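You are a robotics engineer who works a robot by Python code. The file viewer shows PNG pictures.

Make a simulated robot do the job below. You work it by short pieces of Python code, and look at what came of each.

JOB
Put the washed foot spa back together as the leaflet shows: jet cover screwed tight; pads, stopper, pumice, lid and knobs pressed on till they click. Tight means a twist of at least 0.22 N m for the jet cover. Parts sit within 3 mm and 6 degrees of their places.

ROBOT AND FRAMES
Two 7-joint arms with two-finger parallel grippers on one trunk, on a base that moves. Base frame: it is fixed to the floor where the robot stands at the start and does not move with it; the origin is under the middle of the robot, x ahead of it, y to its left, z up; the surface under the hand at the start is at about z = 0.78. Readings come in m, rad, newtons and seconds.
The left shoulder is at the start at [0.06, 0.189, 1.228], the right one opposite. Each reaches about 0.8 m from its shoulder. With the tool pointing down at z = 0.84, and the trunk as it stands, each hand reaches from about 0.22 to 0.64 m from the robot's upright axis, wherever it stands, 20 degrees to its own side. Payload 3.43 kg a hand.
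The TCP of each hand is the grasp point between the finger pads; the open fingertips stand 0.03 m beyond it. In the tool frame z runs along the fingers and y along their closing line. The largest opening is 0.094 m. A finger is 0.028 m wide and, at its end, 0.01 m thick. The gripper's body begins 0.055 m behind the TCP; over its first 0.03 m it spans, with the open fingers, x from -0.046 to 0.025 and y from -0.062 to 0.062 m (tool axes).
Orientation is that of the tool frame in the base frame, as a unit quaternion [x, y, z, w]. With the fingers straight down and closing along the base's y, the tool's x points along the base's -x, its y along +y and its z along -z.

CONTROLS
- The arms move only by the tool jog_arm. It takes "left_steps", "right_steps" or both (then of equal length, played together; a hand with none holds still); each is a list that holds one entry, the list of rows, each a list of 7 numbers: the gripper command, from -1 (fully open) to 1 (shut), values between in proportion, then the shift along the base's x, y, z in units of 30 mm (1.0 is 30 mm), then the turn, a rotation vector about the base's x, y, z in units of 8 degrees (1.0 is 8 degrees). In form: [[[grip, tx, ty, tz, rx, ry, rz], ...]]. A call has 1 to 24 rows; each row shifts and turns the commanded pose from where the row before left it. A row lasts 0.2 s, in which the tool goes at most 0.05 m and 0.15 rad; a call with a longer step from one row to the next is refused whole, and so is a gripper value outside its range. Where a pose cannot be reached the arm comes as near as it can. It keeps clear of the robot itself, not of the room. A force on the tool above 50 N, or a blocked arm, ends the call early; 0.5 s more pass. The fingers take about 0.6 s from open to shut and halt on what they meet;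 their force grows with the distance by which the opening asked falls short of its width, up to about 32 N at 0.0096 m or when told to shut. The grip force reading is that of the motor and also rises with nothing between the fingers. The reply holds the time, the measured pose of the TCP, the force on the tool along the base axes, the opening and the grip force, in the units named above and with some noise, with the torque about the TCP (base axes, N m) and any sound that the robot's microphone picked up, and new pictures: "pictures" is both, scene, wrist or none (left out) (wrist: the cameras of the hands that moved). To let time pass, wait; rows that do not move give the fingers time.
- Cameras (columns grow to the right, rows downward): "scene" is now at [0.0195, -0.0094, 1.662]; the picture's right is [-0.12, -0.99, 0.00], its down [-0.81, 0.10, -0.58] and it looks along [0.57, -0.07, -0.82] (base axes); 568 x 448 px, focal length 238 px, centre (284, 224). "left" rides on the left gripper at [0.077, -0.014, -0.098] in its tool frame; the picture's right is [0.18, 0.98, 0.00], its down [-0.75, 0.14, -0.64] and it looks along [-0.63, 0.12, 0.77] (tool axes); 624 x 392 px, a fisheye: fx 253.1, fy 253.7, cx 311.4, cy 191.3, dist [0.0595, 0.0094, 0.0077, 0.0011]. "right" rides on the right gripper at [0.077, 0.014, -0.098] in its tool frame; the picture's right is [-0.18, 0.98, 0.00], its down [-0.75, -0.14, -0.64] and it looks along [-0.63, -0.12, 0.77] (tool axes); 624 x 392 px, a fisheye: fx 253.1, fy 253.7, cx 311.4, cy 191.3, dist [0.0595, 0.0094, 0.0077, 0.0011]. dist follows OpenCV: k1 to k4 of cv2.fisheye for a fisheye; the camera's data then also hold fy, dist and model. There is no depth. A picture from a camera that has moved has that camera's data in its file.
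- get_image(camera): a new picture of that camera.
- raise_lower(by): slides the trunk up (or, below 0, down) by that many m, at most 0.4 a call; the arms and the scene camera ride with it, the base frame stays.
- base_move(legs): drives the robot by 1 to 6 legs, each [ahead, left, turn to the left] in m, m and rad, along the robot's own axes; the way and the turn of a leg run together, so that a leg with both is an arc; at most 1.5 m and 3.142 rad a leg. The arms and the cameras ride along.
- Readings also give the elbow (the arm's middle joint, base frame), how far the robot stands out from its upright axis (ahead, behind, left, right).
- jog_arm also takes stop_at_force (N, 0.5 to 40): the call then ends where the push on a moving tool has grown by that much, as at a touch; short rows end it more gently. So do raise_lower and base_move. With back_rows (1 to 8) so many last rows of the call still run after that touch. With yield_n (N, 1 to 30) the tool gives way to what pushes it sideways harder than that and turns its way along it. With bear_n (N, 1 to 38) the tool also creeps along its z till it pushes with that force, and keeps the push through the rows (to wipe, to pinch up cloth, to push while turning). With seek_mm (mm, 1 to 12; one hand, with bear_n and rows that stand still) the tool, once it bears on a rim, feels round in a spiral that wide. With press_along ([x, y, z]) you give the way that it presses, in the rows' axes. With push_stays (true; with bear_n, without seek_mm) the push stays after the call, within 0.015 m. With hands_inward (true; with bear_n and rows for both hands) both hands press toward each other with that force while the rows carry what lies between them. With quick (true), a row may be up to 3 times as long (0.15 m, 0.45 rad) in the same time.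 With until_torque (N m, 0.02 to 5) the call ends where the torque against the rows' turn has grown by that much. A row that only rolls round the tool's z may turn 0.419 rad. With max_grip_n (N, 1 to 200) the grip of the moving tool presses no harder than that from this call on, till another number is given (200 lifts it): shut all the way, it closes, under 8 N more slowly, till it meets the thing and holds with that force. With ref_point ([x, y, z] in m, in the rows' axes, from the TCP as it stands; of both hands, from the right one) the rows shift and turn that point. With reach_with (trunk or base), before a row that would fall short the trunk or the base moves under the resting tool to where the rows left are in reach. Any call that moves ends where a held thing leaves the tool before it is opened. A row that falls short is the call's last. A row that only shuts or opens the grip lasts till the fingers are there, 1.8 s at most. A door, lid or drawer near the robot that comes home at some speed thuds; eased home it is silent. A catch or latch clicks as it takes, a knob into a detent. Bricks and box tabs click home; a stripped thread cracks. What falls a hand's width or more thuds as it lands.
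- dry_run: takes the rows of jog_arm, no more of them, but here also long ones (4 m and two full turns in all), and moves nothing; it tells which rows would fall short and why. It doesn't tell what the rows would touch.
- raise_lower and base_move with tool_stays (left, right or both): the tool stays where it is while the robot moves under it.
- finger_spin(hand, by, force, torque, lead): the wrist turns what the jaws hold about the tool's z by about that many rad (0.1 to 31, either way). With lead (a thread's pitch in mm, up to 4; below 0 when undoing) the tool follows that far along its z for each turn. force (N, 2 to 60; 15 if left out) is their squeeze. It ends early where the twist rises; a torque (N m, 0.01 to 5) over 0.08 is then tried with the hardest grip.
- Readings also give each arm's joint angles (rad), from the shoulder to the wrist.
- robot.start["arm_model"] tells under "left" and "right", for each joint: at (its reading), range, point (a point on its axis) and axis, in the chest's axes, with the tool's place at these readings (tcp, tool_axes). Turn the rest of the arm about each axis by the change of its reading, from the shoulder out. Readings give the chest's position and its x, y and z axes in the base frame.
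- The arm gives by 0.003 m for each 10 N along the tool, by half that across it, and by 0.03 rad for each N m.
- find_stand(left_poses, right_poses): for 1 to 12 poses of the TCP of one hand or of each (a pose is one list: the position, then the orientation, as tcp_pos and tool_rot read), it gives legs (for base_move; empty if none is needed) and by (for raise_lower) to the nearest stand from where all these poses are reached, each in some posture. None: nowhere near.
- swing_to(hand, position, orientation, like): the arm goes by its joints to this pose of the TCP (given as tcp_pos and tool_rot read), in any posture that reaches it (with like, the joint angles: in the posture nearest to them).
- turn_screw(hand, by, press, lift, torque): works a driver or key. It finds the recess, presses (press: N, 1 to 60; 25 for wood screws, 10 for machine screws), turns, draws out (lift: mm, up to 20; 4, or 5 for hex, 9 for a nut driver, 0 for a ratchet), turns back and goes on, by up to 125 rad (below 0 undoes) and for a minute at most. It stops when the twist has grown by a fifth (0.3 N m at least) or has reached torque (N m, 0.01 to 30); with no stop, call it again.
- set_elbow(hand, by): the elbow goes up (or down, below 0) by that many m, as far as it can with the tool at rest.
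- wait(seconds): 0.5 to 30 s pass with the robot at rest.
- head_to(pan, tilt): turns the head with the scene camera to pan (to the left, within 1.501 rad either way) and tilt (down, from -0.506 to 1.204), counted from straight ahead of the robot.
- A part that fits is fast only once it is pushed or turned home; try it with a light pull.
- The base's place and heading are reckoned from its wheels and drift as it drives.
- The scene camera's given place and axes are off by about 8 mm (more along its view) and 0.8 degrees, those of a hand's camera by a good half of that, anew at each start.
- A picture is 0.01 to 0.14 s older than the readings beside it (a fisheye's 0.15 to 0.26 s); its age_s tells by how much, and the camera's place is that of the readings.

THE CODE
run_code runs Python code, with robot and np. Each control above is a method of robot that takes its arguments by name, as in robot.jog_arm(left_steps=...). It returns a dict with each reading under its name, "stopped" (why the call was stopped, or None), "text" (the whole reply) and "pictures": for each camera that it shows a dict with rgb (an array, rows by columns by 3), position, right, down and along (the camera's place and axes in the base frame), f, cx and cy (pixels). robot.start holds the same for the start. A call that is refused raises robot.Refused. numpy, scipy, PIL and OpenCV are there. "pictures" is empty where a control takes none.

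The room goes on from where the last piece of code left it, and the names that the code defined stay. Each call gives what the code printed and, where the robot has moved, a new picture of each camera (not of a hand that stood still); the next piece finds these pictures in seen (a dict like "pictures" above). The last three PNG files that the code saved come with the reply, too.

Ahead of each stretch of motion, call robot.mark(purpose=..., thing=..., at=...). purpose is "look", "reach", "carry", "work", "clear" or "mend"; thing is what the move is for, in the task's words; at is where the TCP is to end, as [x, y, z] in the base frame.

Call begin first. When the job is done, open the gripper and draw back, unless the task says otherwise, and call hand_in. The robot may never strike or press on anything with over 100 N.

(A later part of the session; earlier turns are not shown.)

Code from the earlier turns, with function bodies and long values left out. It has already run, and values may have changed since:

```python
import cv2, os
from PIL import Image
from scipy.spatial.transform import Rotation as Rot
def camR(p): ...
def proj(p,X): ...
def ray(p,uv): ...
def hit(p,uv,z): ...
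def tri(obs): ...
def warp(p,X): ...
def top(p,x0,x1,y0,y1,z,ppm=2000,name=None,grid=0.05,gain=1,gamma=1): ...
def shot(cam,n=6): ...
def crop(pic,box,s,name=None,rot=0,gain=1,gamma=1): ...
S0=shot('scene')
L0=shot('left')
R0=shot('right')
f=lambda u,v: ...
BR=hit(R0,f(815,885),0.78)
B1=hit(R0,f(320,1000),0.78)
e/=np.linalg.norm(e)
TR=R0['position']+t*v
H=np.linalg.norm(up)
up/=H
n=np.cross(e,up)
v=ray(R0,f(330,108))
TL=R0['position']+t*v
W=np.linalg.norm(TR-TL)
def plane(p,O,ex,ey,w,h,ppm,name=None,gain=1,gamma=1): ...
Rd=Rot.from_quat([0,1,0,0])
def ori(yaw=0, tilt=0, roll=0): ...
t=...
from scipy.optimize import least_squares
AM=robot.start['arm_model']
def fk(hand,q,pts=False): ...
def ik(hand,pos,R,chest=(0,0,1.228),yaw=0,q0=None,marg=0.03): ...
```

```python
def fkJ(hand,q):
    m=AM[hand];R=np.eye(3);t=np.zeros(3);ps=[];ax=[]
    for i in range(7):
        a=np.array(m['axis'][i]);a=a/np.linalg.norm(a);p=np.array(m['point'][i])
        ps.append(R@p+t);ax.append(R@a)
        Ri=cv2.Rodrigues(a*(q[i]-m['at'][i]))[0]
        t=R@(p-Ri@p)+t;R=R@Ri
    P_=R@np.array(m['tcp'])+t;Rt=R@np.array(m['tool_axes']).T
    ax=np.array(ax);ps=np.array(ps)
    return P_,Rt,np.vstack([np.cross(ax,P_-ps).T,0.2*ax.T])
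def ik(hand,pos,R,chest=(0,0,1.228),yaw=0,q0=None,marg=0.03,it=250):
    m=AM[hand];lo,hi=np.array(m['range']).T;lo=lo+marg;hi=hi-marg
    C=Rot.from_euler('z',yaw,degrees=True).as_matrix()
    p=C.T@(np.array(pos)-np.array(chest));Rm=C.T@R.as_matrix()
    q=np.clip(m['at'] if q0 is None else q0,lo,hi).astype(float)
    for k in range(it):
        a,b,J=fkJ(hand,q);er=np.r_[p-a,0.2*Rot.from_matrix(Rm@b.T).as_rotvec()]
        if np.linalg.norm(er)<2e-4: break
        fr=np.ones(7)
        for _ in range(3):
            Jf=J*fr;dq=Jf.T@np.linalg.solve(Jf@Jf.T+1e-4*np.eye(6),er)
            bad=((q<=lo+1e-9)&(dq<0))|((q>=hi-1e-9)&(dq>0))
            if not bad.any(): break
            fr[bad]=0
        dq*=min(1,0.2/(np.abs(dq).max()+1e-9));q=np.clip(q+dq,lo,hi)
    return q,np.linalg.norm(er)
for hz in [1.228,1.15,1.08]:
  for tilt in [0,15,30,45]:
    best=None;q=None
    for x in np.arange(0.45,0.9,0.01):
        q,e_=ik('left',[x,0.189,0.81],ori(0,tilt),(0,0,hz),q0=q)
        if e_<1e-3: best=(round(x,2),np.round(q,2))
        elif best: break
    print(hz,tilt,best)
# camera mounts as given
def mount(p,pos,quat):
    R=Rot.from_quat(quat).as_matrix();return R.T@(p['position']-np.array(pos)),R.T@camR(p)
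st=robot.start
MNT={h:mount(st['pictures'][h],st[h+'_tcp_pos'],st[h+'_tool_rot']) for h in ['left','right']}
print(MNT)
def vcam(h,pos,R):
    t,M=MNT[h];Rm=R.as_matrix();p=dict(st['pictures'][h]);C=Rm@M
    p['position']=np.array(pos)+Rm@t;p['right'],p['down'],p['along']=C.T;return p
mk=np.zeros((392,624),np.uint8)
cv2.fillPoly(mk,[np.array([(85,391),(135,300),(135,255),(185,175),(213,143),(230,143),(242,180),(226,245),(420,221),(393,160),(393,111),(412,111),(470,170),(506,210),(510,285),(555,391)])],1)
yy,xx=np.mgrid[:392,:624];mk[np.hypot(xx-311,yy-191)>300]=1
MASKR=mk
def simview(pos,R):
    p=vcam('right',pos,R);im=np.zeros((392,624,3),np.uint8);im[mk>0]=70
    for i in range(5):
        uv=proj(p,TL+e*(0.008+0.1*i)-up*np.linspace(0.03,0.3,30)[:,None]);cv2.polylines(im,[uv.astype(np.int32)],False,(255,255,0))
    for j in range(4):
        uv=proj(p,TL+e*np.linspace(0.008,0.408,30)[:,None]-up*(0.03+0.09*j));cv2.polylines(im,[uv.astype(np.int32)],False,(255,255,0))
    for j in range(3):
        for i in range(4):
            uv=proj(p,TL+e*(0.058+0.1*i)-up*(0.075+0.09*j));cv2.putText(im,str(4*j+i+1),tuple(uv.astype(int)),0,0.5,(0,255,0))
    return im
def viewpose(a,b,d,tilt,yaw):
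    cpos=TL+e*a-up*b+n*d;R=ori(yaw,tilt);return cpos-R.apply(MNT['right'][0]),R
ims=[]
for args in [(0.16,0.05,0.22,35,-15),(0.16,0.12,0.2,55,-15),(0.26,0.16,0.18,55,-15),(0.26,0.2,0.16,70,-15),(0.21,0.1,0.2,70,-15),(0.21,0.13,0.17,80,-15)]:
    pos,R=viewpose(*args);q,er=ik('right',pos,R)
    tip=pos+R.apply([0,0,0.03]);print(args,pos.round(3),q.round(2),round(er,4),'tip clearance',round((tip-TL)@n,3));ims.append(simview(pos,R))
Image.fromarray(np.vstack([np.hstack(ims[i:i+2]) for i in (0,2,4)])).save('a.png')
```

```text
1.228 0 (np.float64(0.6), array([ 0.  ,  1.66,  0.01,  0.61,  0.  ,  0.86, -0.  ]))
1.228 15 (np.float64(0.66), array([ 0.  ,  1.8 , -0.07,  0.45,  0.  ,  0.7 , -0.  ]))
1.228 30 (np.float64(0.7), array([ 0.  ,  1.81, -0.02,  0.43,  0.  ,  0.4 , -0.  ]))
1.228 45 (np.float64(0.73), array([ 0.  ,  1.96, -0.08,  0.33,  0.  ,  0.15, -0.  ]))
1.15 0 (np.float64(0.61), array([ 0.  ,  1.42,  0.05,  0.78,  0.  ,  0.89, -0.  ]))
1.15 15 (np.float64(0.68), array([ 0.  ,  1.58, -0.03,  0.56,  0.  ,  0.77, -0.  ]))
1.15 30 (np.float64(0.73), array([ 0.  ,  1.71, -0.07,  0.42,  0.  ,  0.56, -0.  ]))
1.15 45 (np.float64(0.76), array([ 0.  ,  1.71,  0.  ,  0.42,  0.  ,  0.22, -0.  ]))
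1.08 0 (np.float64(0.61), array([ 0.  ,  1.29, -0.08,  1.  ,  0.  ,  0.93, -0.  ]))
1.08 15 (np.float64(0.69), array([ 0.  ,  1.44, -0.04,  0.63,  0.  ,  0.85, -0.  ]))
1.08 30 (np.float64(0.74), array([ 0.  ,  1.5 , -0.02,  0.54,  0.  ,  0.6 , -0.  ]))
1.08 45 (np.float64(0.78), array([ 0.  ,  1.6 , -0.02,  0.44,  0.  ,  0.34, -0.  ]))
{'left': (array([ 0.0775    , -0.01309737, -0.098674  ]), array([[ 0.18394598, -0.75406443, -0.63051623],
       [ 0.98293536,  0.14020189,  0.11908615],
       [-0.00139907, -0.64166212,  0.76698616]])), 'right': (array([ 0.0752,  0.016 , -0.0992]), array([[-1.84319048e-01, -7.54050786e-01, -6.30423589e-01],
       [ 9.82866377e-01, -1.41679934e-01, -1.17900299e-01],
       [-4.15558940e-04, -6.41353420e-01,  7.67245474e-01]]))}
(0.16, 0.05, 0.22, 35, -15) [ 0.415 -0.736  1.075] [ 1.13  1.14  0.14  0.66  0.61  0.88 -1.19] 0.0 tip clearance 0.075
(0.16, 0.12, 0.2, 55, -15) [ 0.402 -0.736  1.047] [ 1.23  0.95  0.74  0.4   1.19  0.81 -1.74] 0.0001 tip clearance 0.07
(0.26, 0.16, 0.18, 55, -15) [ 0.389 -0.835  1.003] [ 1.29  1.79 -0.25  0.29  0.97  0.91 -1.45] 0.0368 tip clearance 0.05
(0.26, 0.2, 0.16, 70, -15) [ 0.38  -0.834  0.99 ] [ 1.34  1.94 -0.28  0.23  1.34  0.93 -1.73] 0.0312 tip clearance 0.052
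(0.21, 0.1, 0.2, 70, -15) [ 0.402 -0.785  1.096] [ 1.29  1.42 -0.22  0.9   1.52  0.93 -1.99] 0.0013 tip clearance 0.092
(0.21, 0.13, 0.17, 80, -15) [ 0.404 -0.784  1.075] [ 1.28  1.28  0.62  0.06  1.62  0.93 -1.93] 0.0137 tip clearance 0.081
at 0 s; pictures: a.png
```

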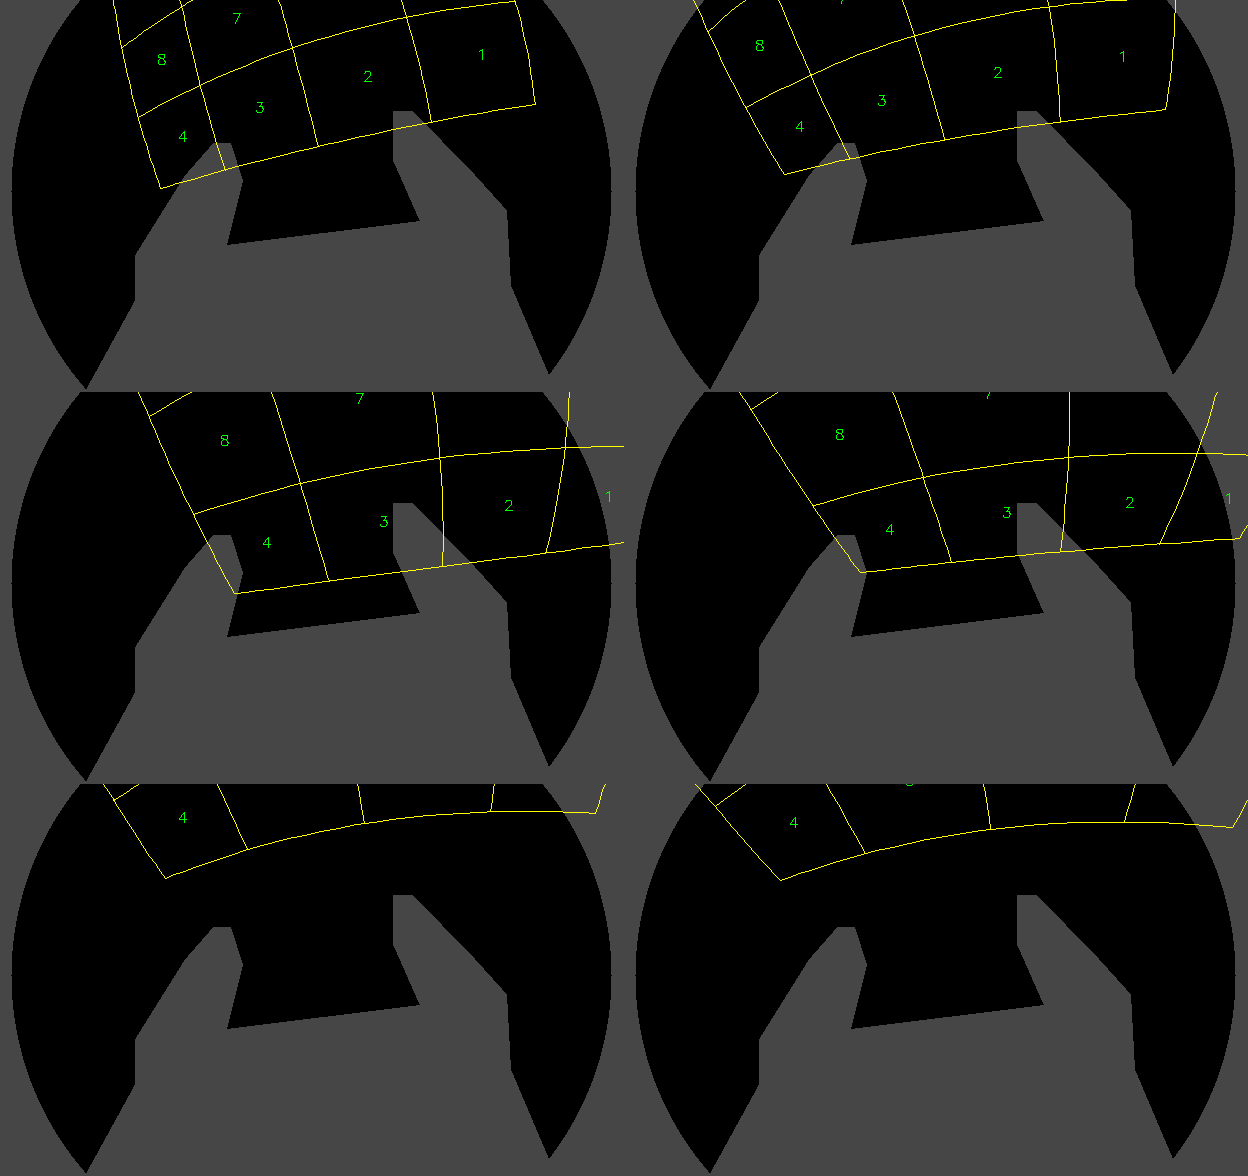

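```python
ims=[]
for args in [(0.13,0.08,0.22,10,0),(0.16,0.12,0.19,10,0),(0.2,0.16,0.18,10,-10),(0.24,0.2,0.165,10,-15),(0.26,0.22,0.16,15,-25),(0.16,0.21,0.17,15,0)]:
    pos,R=viewpose(*args);q,er=ik('right',pos,R)
    tips=pos+R.apply([[a,b,0.03] for a in(-0.014,0.014) for b in (-0.057,0.057)]);body=pos+R.apply([[-0.046,b,-0.055] for b in (-0.062,0.062)])
    print(args,pos.round(3),q.round(2),round(er,4),'clear',((tips-TL)@n).min().round(3),((body-TL)@n).min().round(3),tips[:,2].min().round(3));ims.append(simview(pos,R))
Image.fromarray(np.vstack([np.hstack(ims[i:i+2]) for i in (0,2,4)])).save('a.png')
```

```text
(0.13, 0.08, 0.22, 10, 0) [ 0.383 -0.675  1.003] [ 1.03  1.3  -0.22  1.02  0.18  0.93 -1.14] 0.0041 clear 0.062 0.094 0.971
(0.16, 0.12, 0.19, 10, 0) [ 0.386 -0.705  0.953] [ 1.06  1.45 -0.13  0.77  0.18  0.93 -1.15] 0.0139 clear 0.032 0.064 0.921
(0.2, 0.16, 0.18, 10, -10) [ 0.365 -0.76   0.913] [ 1.12  1.62 -0.12  0.5   0.17  0.93 -1.02] 0.0332 clear 0.025 0.057 0.881
(0.24, 0.2, 0.165, 10, -15) [ 0.351 -0.806  0.871] [ 1.17  1.7  -0.15  0.48  0.14  0.81 -0.97] 0.0637 clear 0.008 0.04 0.839
(0.26, 0.22, 0.16, 15, -25) [ 0.341 -0.842  0.86 ] [ 1.21  1.92 -0.26  0.23  0.17  0.93 -0.83] 0.082 clear -0.001 0.037 0.827
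(0.16, 0.21, 0.17, 15, 0) [ 0.363 -0.702  0.874] [ 1.12  1.72 -0.22  0.6   0.29  0.93 -1.28] 0.0026 clear 0.01 0.048 0.841
at 0 s; pictures: a.png
```

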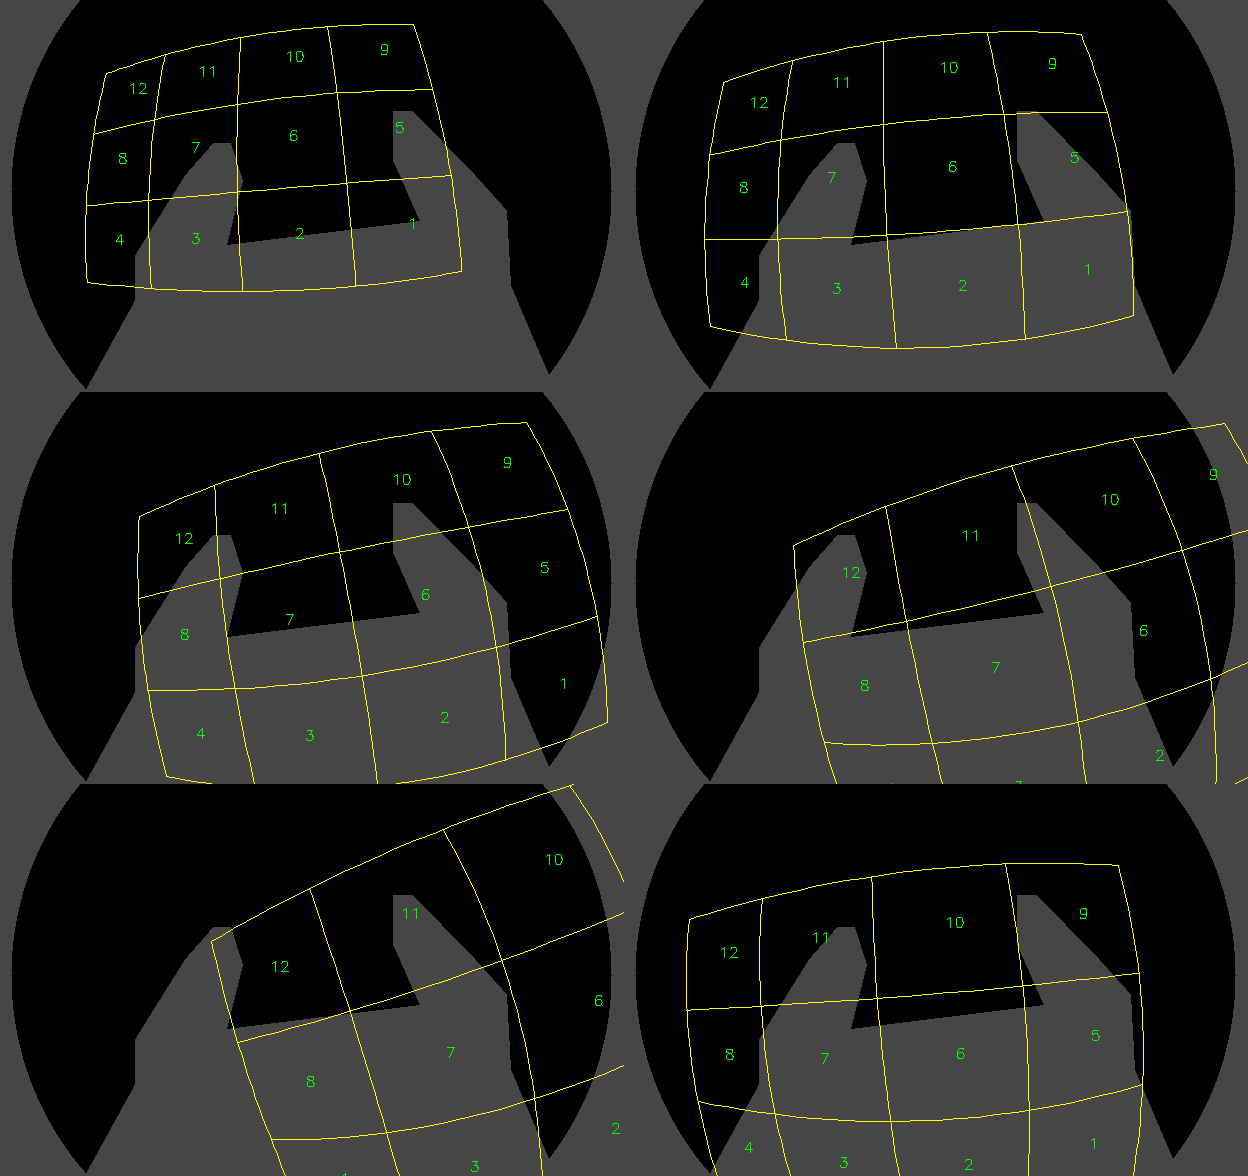

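```python
from scipy.spatial.transform import Slerp
ST=dict(robot.start); LOG=[]; PICS={}
GR={'left':-1.0,'right':-1.0}
def upd(r,show=True):
    for k,v in r.items():
        if k not in('pictures',): ST[k]=v
    LOG.append({k:v for k,v in r.items() if k!='pictures'})
    if show:
        keep=[l for l in r['text'].split('\n') if not any(s in l for s in ['elbow','chest axes','head pan','trunk travel','stands out'])]
        print(' | '.join(keep))
    return r
def pose(h): return np.array(ST[h+'_tcp_pos'],float),Rot.from_quat(ST[h+'_tool_rot'])
def gw(w): return float(np.clip(1-2*w/0.094,-1,1))
def path(h,wps,v=0.2,w=0.55,blend=0.04,n=None,start=None):
    # wps: list of (pos,Rot or None,grip or None); returns dense-sampled smooth rows
    p0,R0_=start if start else pose(h)
    Ps=[p0];Rs=[R0_];Gs=[GR[h]]
    for wp in wps:
        Ps.append(np.array(wp[0],float));Rs.append(wp[1] if len(wp)>1 and wp[1] is not None else Rs[-1]);Gs.append(wp[2] if len(wp)>2 and wp[2] is not None else Gs[-1])
    Ps=np.array(Ps)
    T=[max(np.linalg.norm(Ps[i+1]-Ps[i])/(wps[i][3] if len(wps[i])>3 else v),(Rs[i+1]*Rs[i].inv()).magnitude()/w,0.05) for i in range(len(wps))]
    tt=np.r_[0,np.cumsum(T)];dt=0.01;pad=0.2
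    t=np.arange(-pad-0.3,tt[-1]+pad+0.3,dt);tc=np.clip(t,0,tt[-1])
    Pd=np.stack([np.interp(tc,tt,Ps[:,k]) for k in range(3)],1);Gd=np.interp(tc,tt,Gs)
    Q=Slerp(tt,Rot.concatenate(Rs))(tc).as_quat()
    for i in range(1,len(Q)):
        if Q[i]@Q[i-1]<0: Q[i]*=-1
    from scipy.ndimage import uniform_filter1d as uf
    k=int(2*pad/dt)|1
    Pd=uf(Pd,k,axis=0,mode='nearest');Q=uf(Q,k,axis=0,mode='nearest')
    n=n or int(np.ceil((tt[-1]+2*pad)/0.2-1e-6))
    ts=np.linspace(-pad,tt[-1]+pad,n+1)
    Pn=np.stack([np.interp(ts,t,Pd[:,j]) for j in range(3)],1);Qn=np.stack([np.interp(ts,t,Q[:,j]) for j in range(4)],1);Gn=np.interp(ts,t,Gd)
    Pn[0]=Ps[0];Pn[-1]=Ps[-1];Qn[0]=Rs[0].as_quat();Qn[-1]=Rs[-1].as_quat();Rn=Rot.from_quat(Qn)
    return [[float(np.clip(Gn[i+1],-1,1)),*((Pn[i+1]-Pn[i])/0.03).tolist(),*(np.degrees((Rn[i+1]*Rn[i].inv()).as_rotvec())/8).tolist()] for i in range(n)]
def run(rows,show=True,**kw):
    N=len(next(iter(rows.values())));nc=int(np.ceil(N/24));ed=np.linspace(0,N,nc+1).round().astype(int)
    for a,b in zip(ed[:-1],ed[1:]):
        r=robot.jog_arm(**{h+'_steps':[rw[a:b]] for h,rw in rows.items()},**kw)
        for h,rw in rows.items(): GR[h]=rw[b-1][0]
        upd(r,show and (b==N or bool(r['stopped'])))
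        if r['stopped']: print('STOPPED',r['stopped']);break
    return r
def go(h,wps,v=0.2,w=0.55,show=True,**kw): return run({h:path(h,wps,v,w)},show,**kw)
def go2(lw,rw,v=0.2,w=0.55,**kw):
    n=max(len(path('left',lw,v,w)),len(path('right',rw,v,w)))
    return run({'left':path('left',lw,v,w,n=n),'right':path('right',rw,v,w,n=n)},**kw)
def dry(h,wps,v=0.2,w=0.55):
    rows=path(h,wps,v,w)
    if len(rows)>24: rows=path(h,wps,v,w,n=24)
    print(robot.dry_run(**{h+'_steps':[rows]})['text'])
STAND=0
def snap(cam,name,n=5):
    p=shot(cam,n);p.pop('last');p['cam']=cam;p['stand']=STAND
    if cam!='scene': p['tcp'],p['R']=pose(cam);p['width']=ST[cam+'_gripper_width']
    p['base']=list(ST['robot x, y, heading']);p['chest']=list(ST['chest position']);p['head']=list(ST['head pan, tilt'])
    PICS[name]=p;return p
for nm,p,c in [('S0',S0,'scene'),('L0',L0,'left'),('R0',R0,'right')]:
    p.pop('last',None);p['cam']=c;p['stand']=0;p['base']=[0,0,0]
    if c!='scene': p['tcp'],p['R']=pose(c)
    PICS[nm]=p
robot.mark(purpose='look',thing='leaflet',at=[0.37,-0.74,1.0])
r=upd(robot.base_move(legs=[[0.0,-0.25,-0.08]]));STAND=1
S1=snap('scene','S1');L1=snap('left','L1');R1=snap('right','R1')
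```

```text
time_s: 2.3 | left_tcp_pos: [0.3812, -0.1146, 1.1538] | left_tool_rot: [0.041, 0.999, 0.0, -0.001] | left_force: [-0.1, -0.4, 0.4] | left_wrist_torque: [-0.01, 0.02, -0.01] | left_gripper_width: 0.0939 | left_finger_force: 0.0 | left_joint angles: [-0.07, 0.098, 0.248, 2.004, 0.0, 0.792, 0.07] | right_tcp_pos: [0.2903, -0.4296, 1.1034] | right_tool_rot: [0.041, 0.999, 0.0, -0.001] | right_force: [0.2, -0.8, 0.8] | right_wrist_torque: [0.03, -0.04, -0.03] | right_gripper_width: 0.0941 | right_finger_force: 0.1 | right_joint angles: [-0.131, -0.08, 0.48, 2.178, 0.0, 0.565, 0.131] | robot x, y, heading: [-0.0094, -0.2517, -0.081] | chest position: [-0.0093, -0.2494, 1.2272]
at 2 s; pictures: scene, right, left
```

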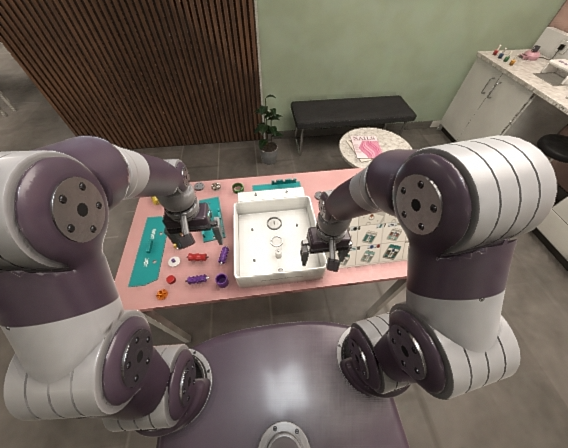

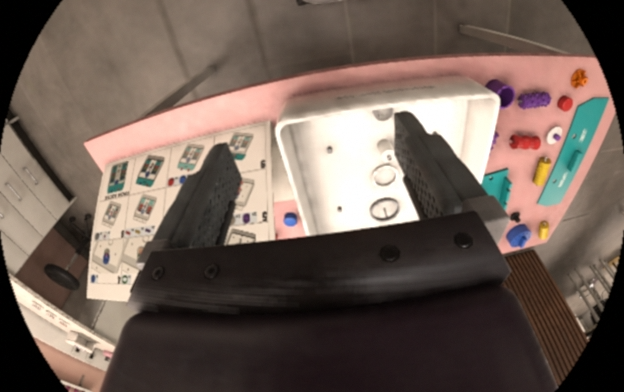

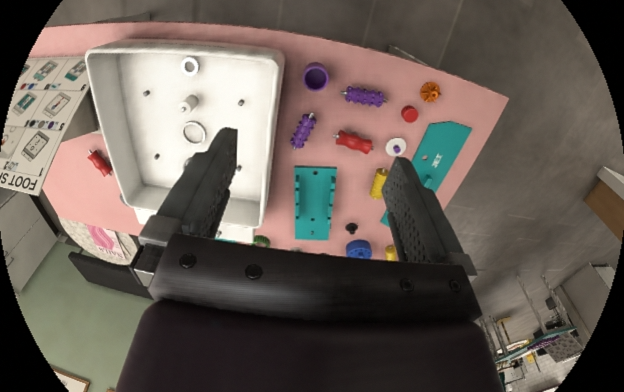

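```python
CH=lambda:(tuple(ST['chest position']),np.degrees(ST['robot x, y, heading'][2]))
a=plane(R1,TL-0.02*e+0.02*up,e,-up,W+0.04,H+0.04,1500);b=plane(S1,TL-0.02*e+0.02*up,e,-up,W+0.04,H+0.04,1500);c=plane(L1,TL-0.02*e+0.02*up,e,-up,W+0.04,H+0.04,1500);d=plane(R0,TL-0.02*e+0.02*up,e,-up,W+0.04,H+0.04,1500)
Image.fromarray(np.vstack([np.hstack([a,b]),np.hstack([c,d])])).save('b.png')
ims=[]
for args in [(0.2,0.03,0.23,25,0),(0.2,0.06,0.21,25,0),(0.24,0.1,0.19,25,0),(0.28,0.17,0.18,30,0),(0.3,0.2,0.17,35,-5),(0.29,0.15,0.18,25,-5)]:
    pos,R=viewpose(*args);q,er=ik('right',pos,R,*CH())
    tips=pos+R.apply([[a,b,0.03] for a in(-0.014,0.014) for b in (-0.057,0.057)]);body=pos+R.apply([[-0.046,b,-0.055] for b in (-0.062,0.062)])
    print(args,pos.round(3),q.round(2),round(er,4),'clear',((tips-TL)@n).min().round(3),((body-TL)@n).min().round(3),tips[:,2].min().round(3));ims.append(simview(pos,R))
Image.fromarray(np.vstack([np.hstack(ims[i:i+2]) for i in (0,2,4)])).save('a.png')
crop(S1,(110,160,420,310),4.5,'c.png')
```

```text
(0.2, 0.03, 0.23, 25, 0) [ 0.413 -0.746  1.077] [ 0.72  0.41  0.55  1.44  0.65  0.53 -1.34] 0.0 clear 0.068 0.12 1.044
(0.2, 0.06, 0.21, 25, 0) [ 0.414 -0.746  1.041] [ 0.72  0.44  0.66  1.36  0.72  0.48 -1.41] 0.0 clear 0.048 0.1 1.008
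(0.24, 0.1, 0.19, 25, 0) [ 0.407 -0.786  0.996] [ 0.8   0.59  0.7   1.17  0.73  0.51 -1.5 ] 0.0 clear 0.028 0.08 0.963
(0.28, 0.17, 0.18, 30, 0) [ 0.38  -0.823  0.941] [ 0.92  0.66  1.    0.79  0.88  0.58 -1.73] 0.0 clear 0.018 0.077 0.908
(0.3, 0.2, 0.17, 35, -5) [ 0.373 -0.853  0.92 ] [ 0.98  0.74  1.13  0.52  0.98  0.61 -1.76] 0.0 clear 0.015 0.08 0.888
(0.29, 0.15, 0.18, 25, -5) [ 0.383 -0.844  0.948] [ 0.9   0.78  0.71  0.95  0.71  0.53 -1.49] 0.0 clear 0.023 0.075 0.915
at 2 s; pictures: b.png, a.png, c.png
```

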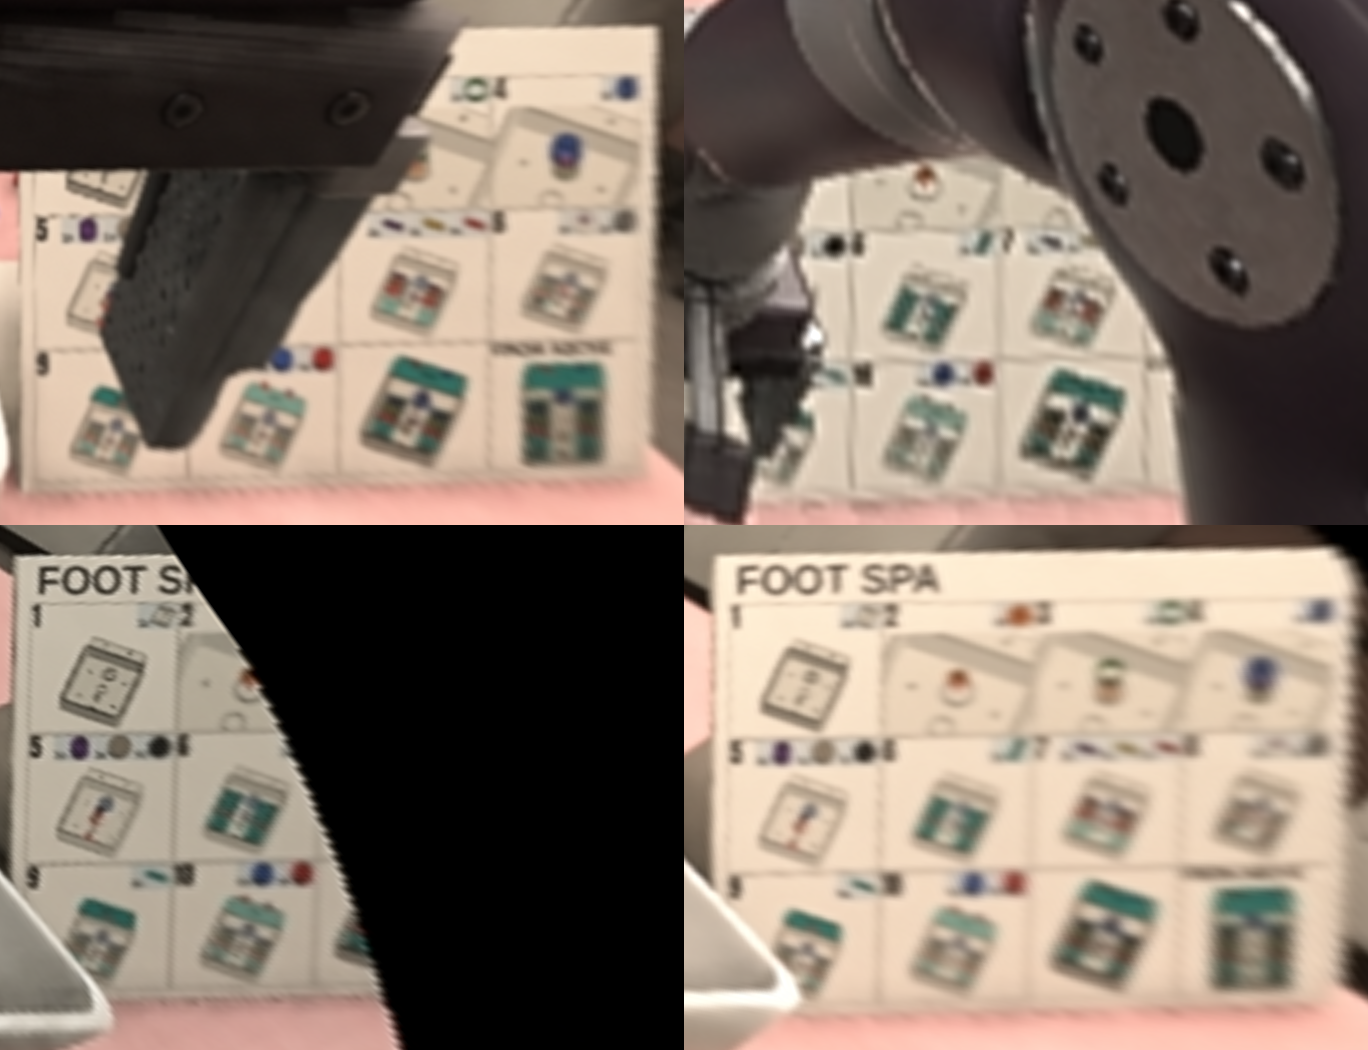

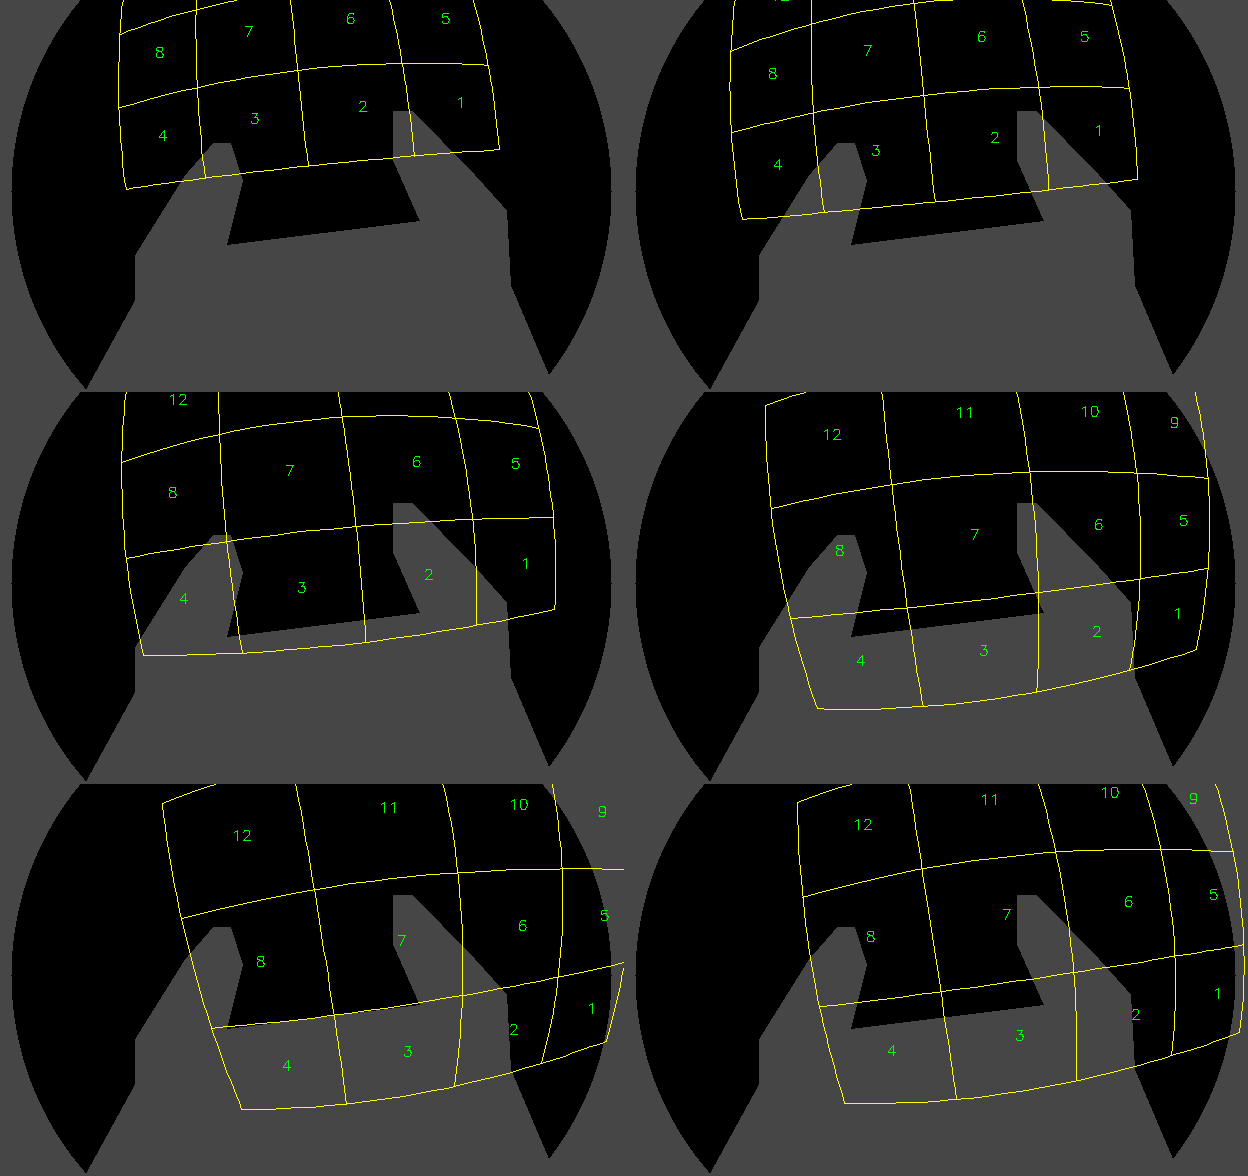

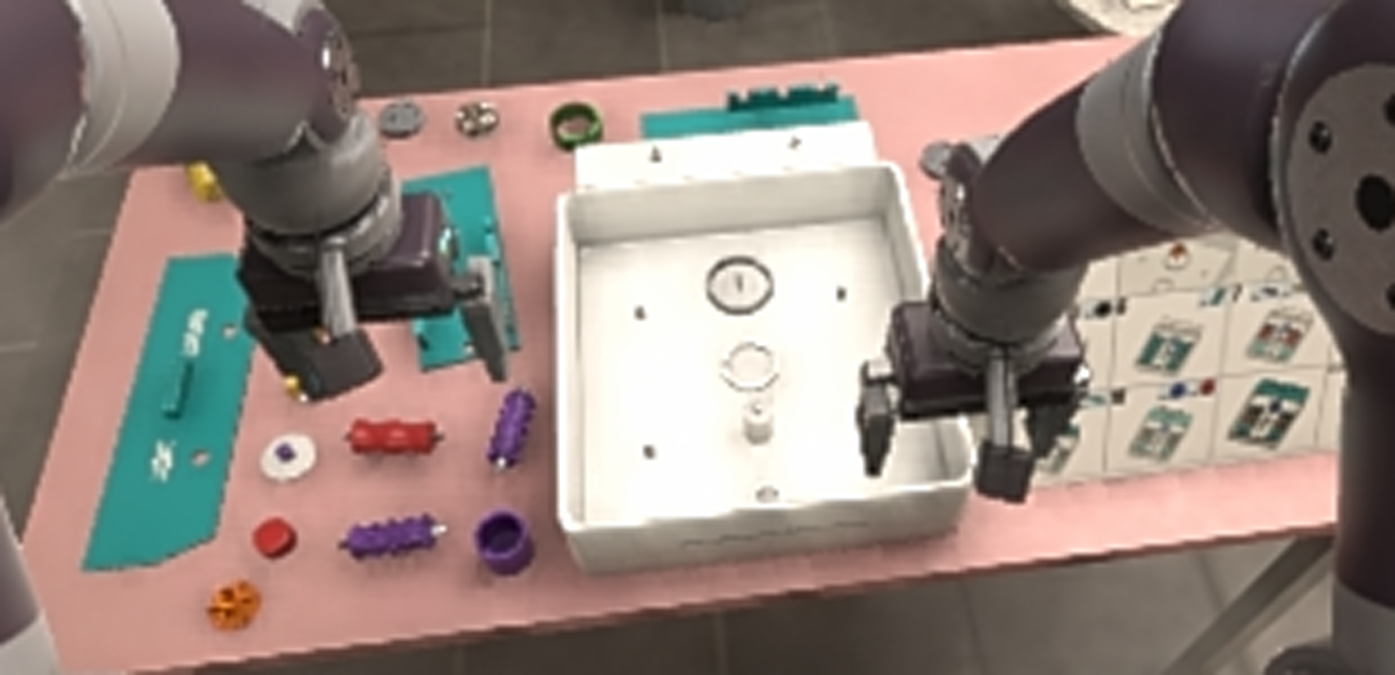

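```python
posA,RA=viewpose(0.17,0.06,0.21,25,0)
lw=[((0.41,0.13,0.97),ori(-90),gw(0.094))]; rw=[((0.36,-0.62,1.09),ori(0,15)),(posA,RA)]
dry('left',lw);dry('right',rw)
robot.mark(purpose='look',thing='leaflet',at=posA.tolist())
r=go2(lw,rw,v=0.2,w=0.65)
R2=snap('right','R2',10);L2=snap('left','L2');S2=snap('scene','S2')
plane(R2,TL-0.01*e+0.01*up,e,-up,W+0.02,H-0.05,3600,'a.png')
```

```text
every row is in reach
every row is in reach
time_s: 6.2 | left_tcp_pos: [0.4119, 0.1285, 0.9697] | left_tool_rot: [0.707, 0.708, -0.002, 0.001] | left_force: [0.2, -0.1, -0.8] | left_wrist_torque: [0.0, 0.01, 0.04] | left_gripper_width: 0.0939 | left_finger_force: 0.1 | left_joint angles: [0.597, 0.637, 0.407, 1.662, 0.007, 0.44, -2.089] | right_tcp_pos: [0.4184, -0.7173, 1.0429] | right_tool_rot: [0.001, 0.977, 0.0, 0.215] | right_force: [-0.3, 0.3, 0.7] | right_wrist_torque: [-0.03, 0.01, 0.0] | right_gripper_width: 0.0941 | right_finger_force: 0.0 | right_joint angles: [0.668, 0.37, 0.679, 1.447, 0.766, 0.429, -1.419] | left joints allow a turn about the tool's z of: [0.873, -5.061] | right joints allow a turn about the tool's z of: [4.538, -1.745] | robot x, y, heading: [-0.0093, -0.2516, -0.081] | chest position: [-0.0089, -0.2486, 1.2279]
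at 6 s; pictures: scene, right, left, a.png
```

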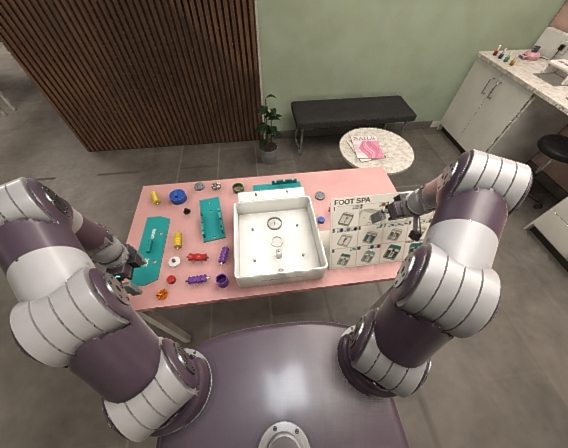

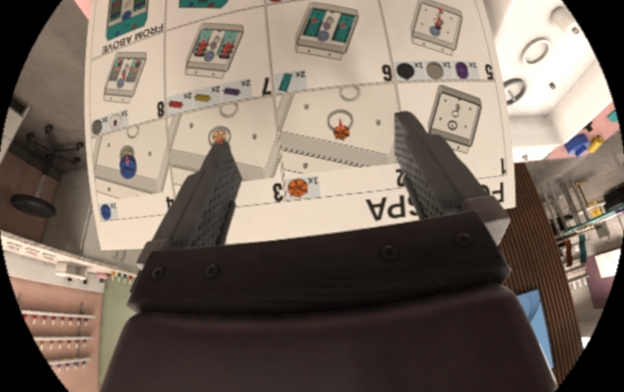

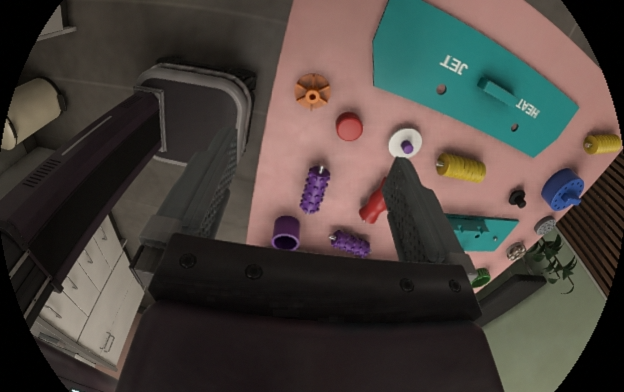

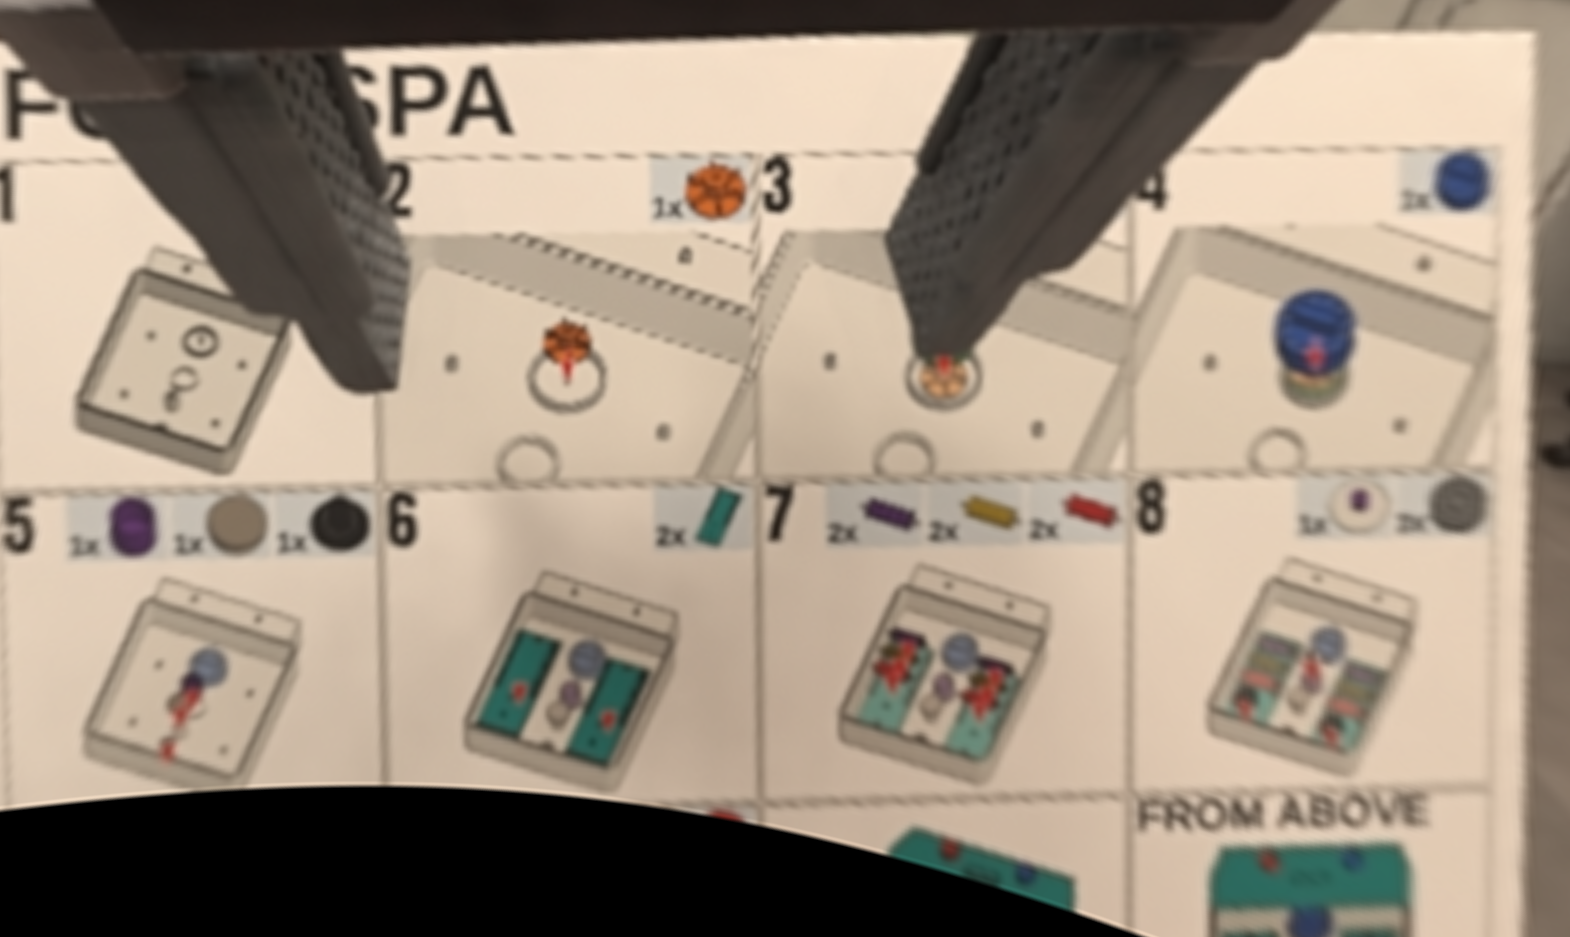

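```python
def X_of(p,px,ppm,m):  # leaflet picture px -> image uv
    return proj(p,TL-m*e+m*up+e*px[0]/ppm-up*px[1]/ppm)
for a_,b_,c_ in [((757,487),(693,422),(337,212)),((1130,790),(992,683),(489,340)),((1128,150),(998,150),(488,75))]:
    X,res=tri([(R2,X_of(R2,a_,3600,0.01)),(R0,X_of(R0,b_,3000,0.02)),(R1,X_of(R1,c_,1500,0.02))]);print(X,(X-TL)@n,res)
posB,RB=viewpose(0.275,0.175,0.187,26,0)
tips=posB+RB.apply([[a,b,0.03] for a in(-0.014,0.014) for b in (-0.057,0.057)]);print(((tips-TL)@n).min())
Image.fromarray(simview(posB,RB)).save('b.png')
dry('right',[(posB,RB)])
```

```text
[ 0.44556527 -0.74268977  0.94279599] 0.00777007819193464 [array([0.8, 2.8]), array([ 0.1, -0.7]), array([-0.3, -0.5])]
[ 0.39423267 -0.83942257  0.86952606] 0.005707105404353703 [array([0.3, 0.5]), array([-0. ,  0.1]), array([-0.1, -0.3])]
[ 0.48345315 -0.84740549  1.01855815] 0.006164480852318125 [array([0.3, 1.8]), array([ 0.4, -0.3]), array([-0.4, -0.5])]
0.02465962584170149
every row is in reach
at 6 s; pictures: scene, b.png
```

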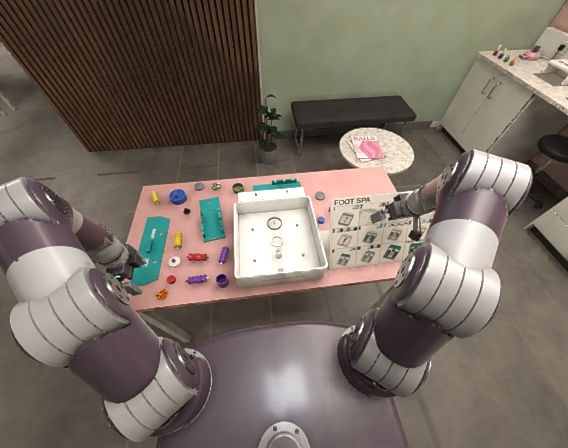

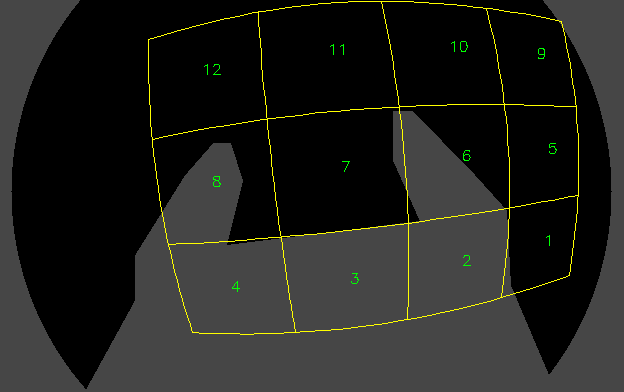

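```python
TL=TL+0.007*n
posB,RB=viewpose(0.275,0.175,0.187,26,0)
robot.mark(purpose='look',thing='leaflet',at=posB.tolist())
r=go('right',[(posB,RB)],v=0.15)
R3=snap('right','R3',14)
plane(R3,TL+0.2*e-0.11*up,e,-up,0.22,0.2,6500,'a.png',gain=1.15)
plane(R3,TL-0.0*e-0.11*up,e,-up,0.22,0.2,5000,'b.png',gain=1.15)
```

```text
time_s: 8.2 | left_tcp_pos: [0.4121, 0.1283, 0.9697] | left_tool_rot: [0.707, 0.708, -0.003, 0.0] | left_force: [0.1, -0.2, -0.6] | left_wrist_torque: [0.0, -0.01, 0.02] | left_gripper_width: 0.0939 | left_finger_force: 0.0 | left_joint angles: [0.597, 0.637, 0.405, 1.66, 0.007, 0.44, -2.091] | right_tcp_pos: [0.3603, -0.8156, 0.9343] | right_tool_rot: [-0.003, 0.974, 0.001, 0.225] | right_force: [-0.1, -0.5, 0.5] | right_wrist_torque: [0.01, 0.0, 0.0] | right_gripper_width: 0.0941 | right_finger_force: 0.1 | right_joint angles: [0.929, 0.705, 0.782, 1.075, 0.899, 0.497, -1.803] | right joints allow a turn about the tool's z of: [5.061, -1.396] | robot x, y, heading: [-0.0093, -0.2516, -0.081] | chest position: [-0.0088, -0.249, 1.2279]
at 8 s; pictures: scene, right, a.png, b.png
```

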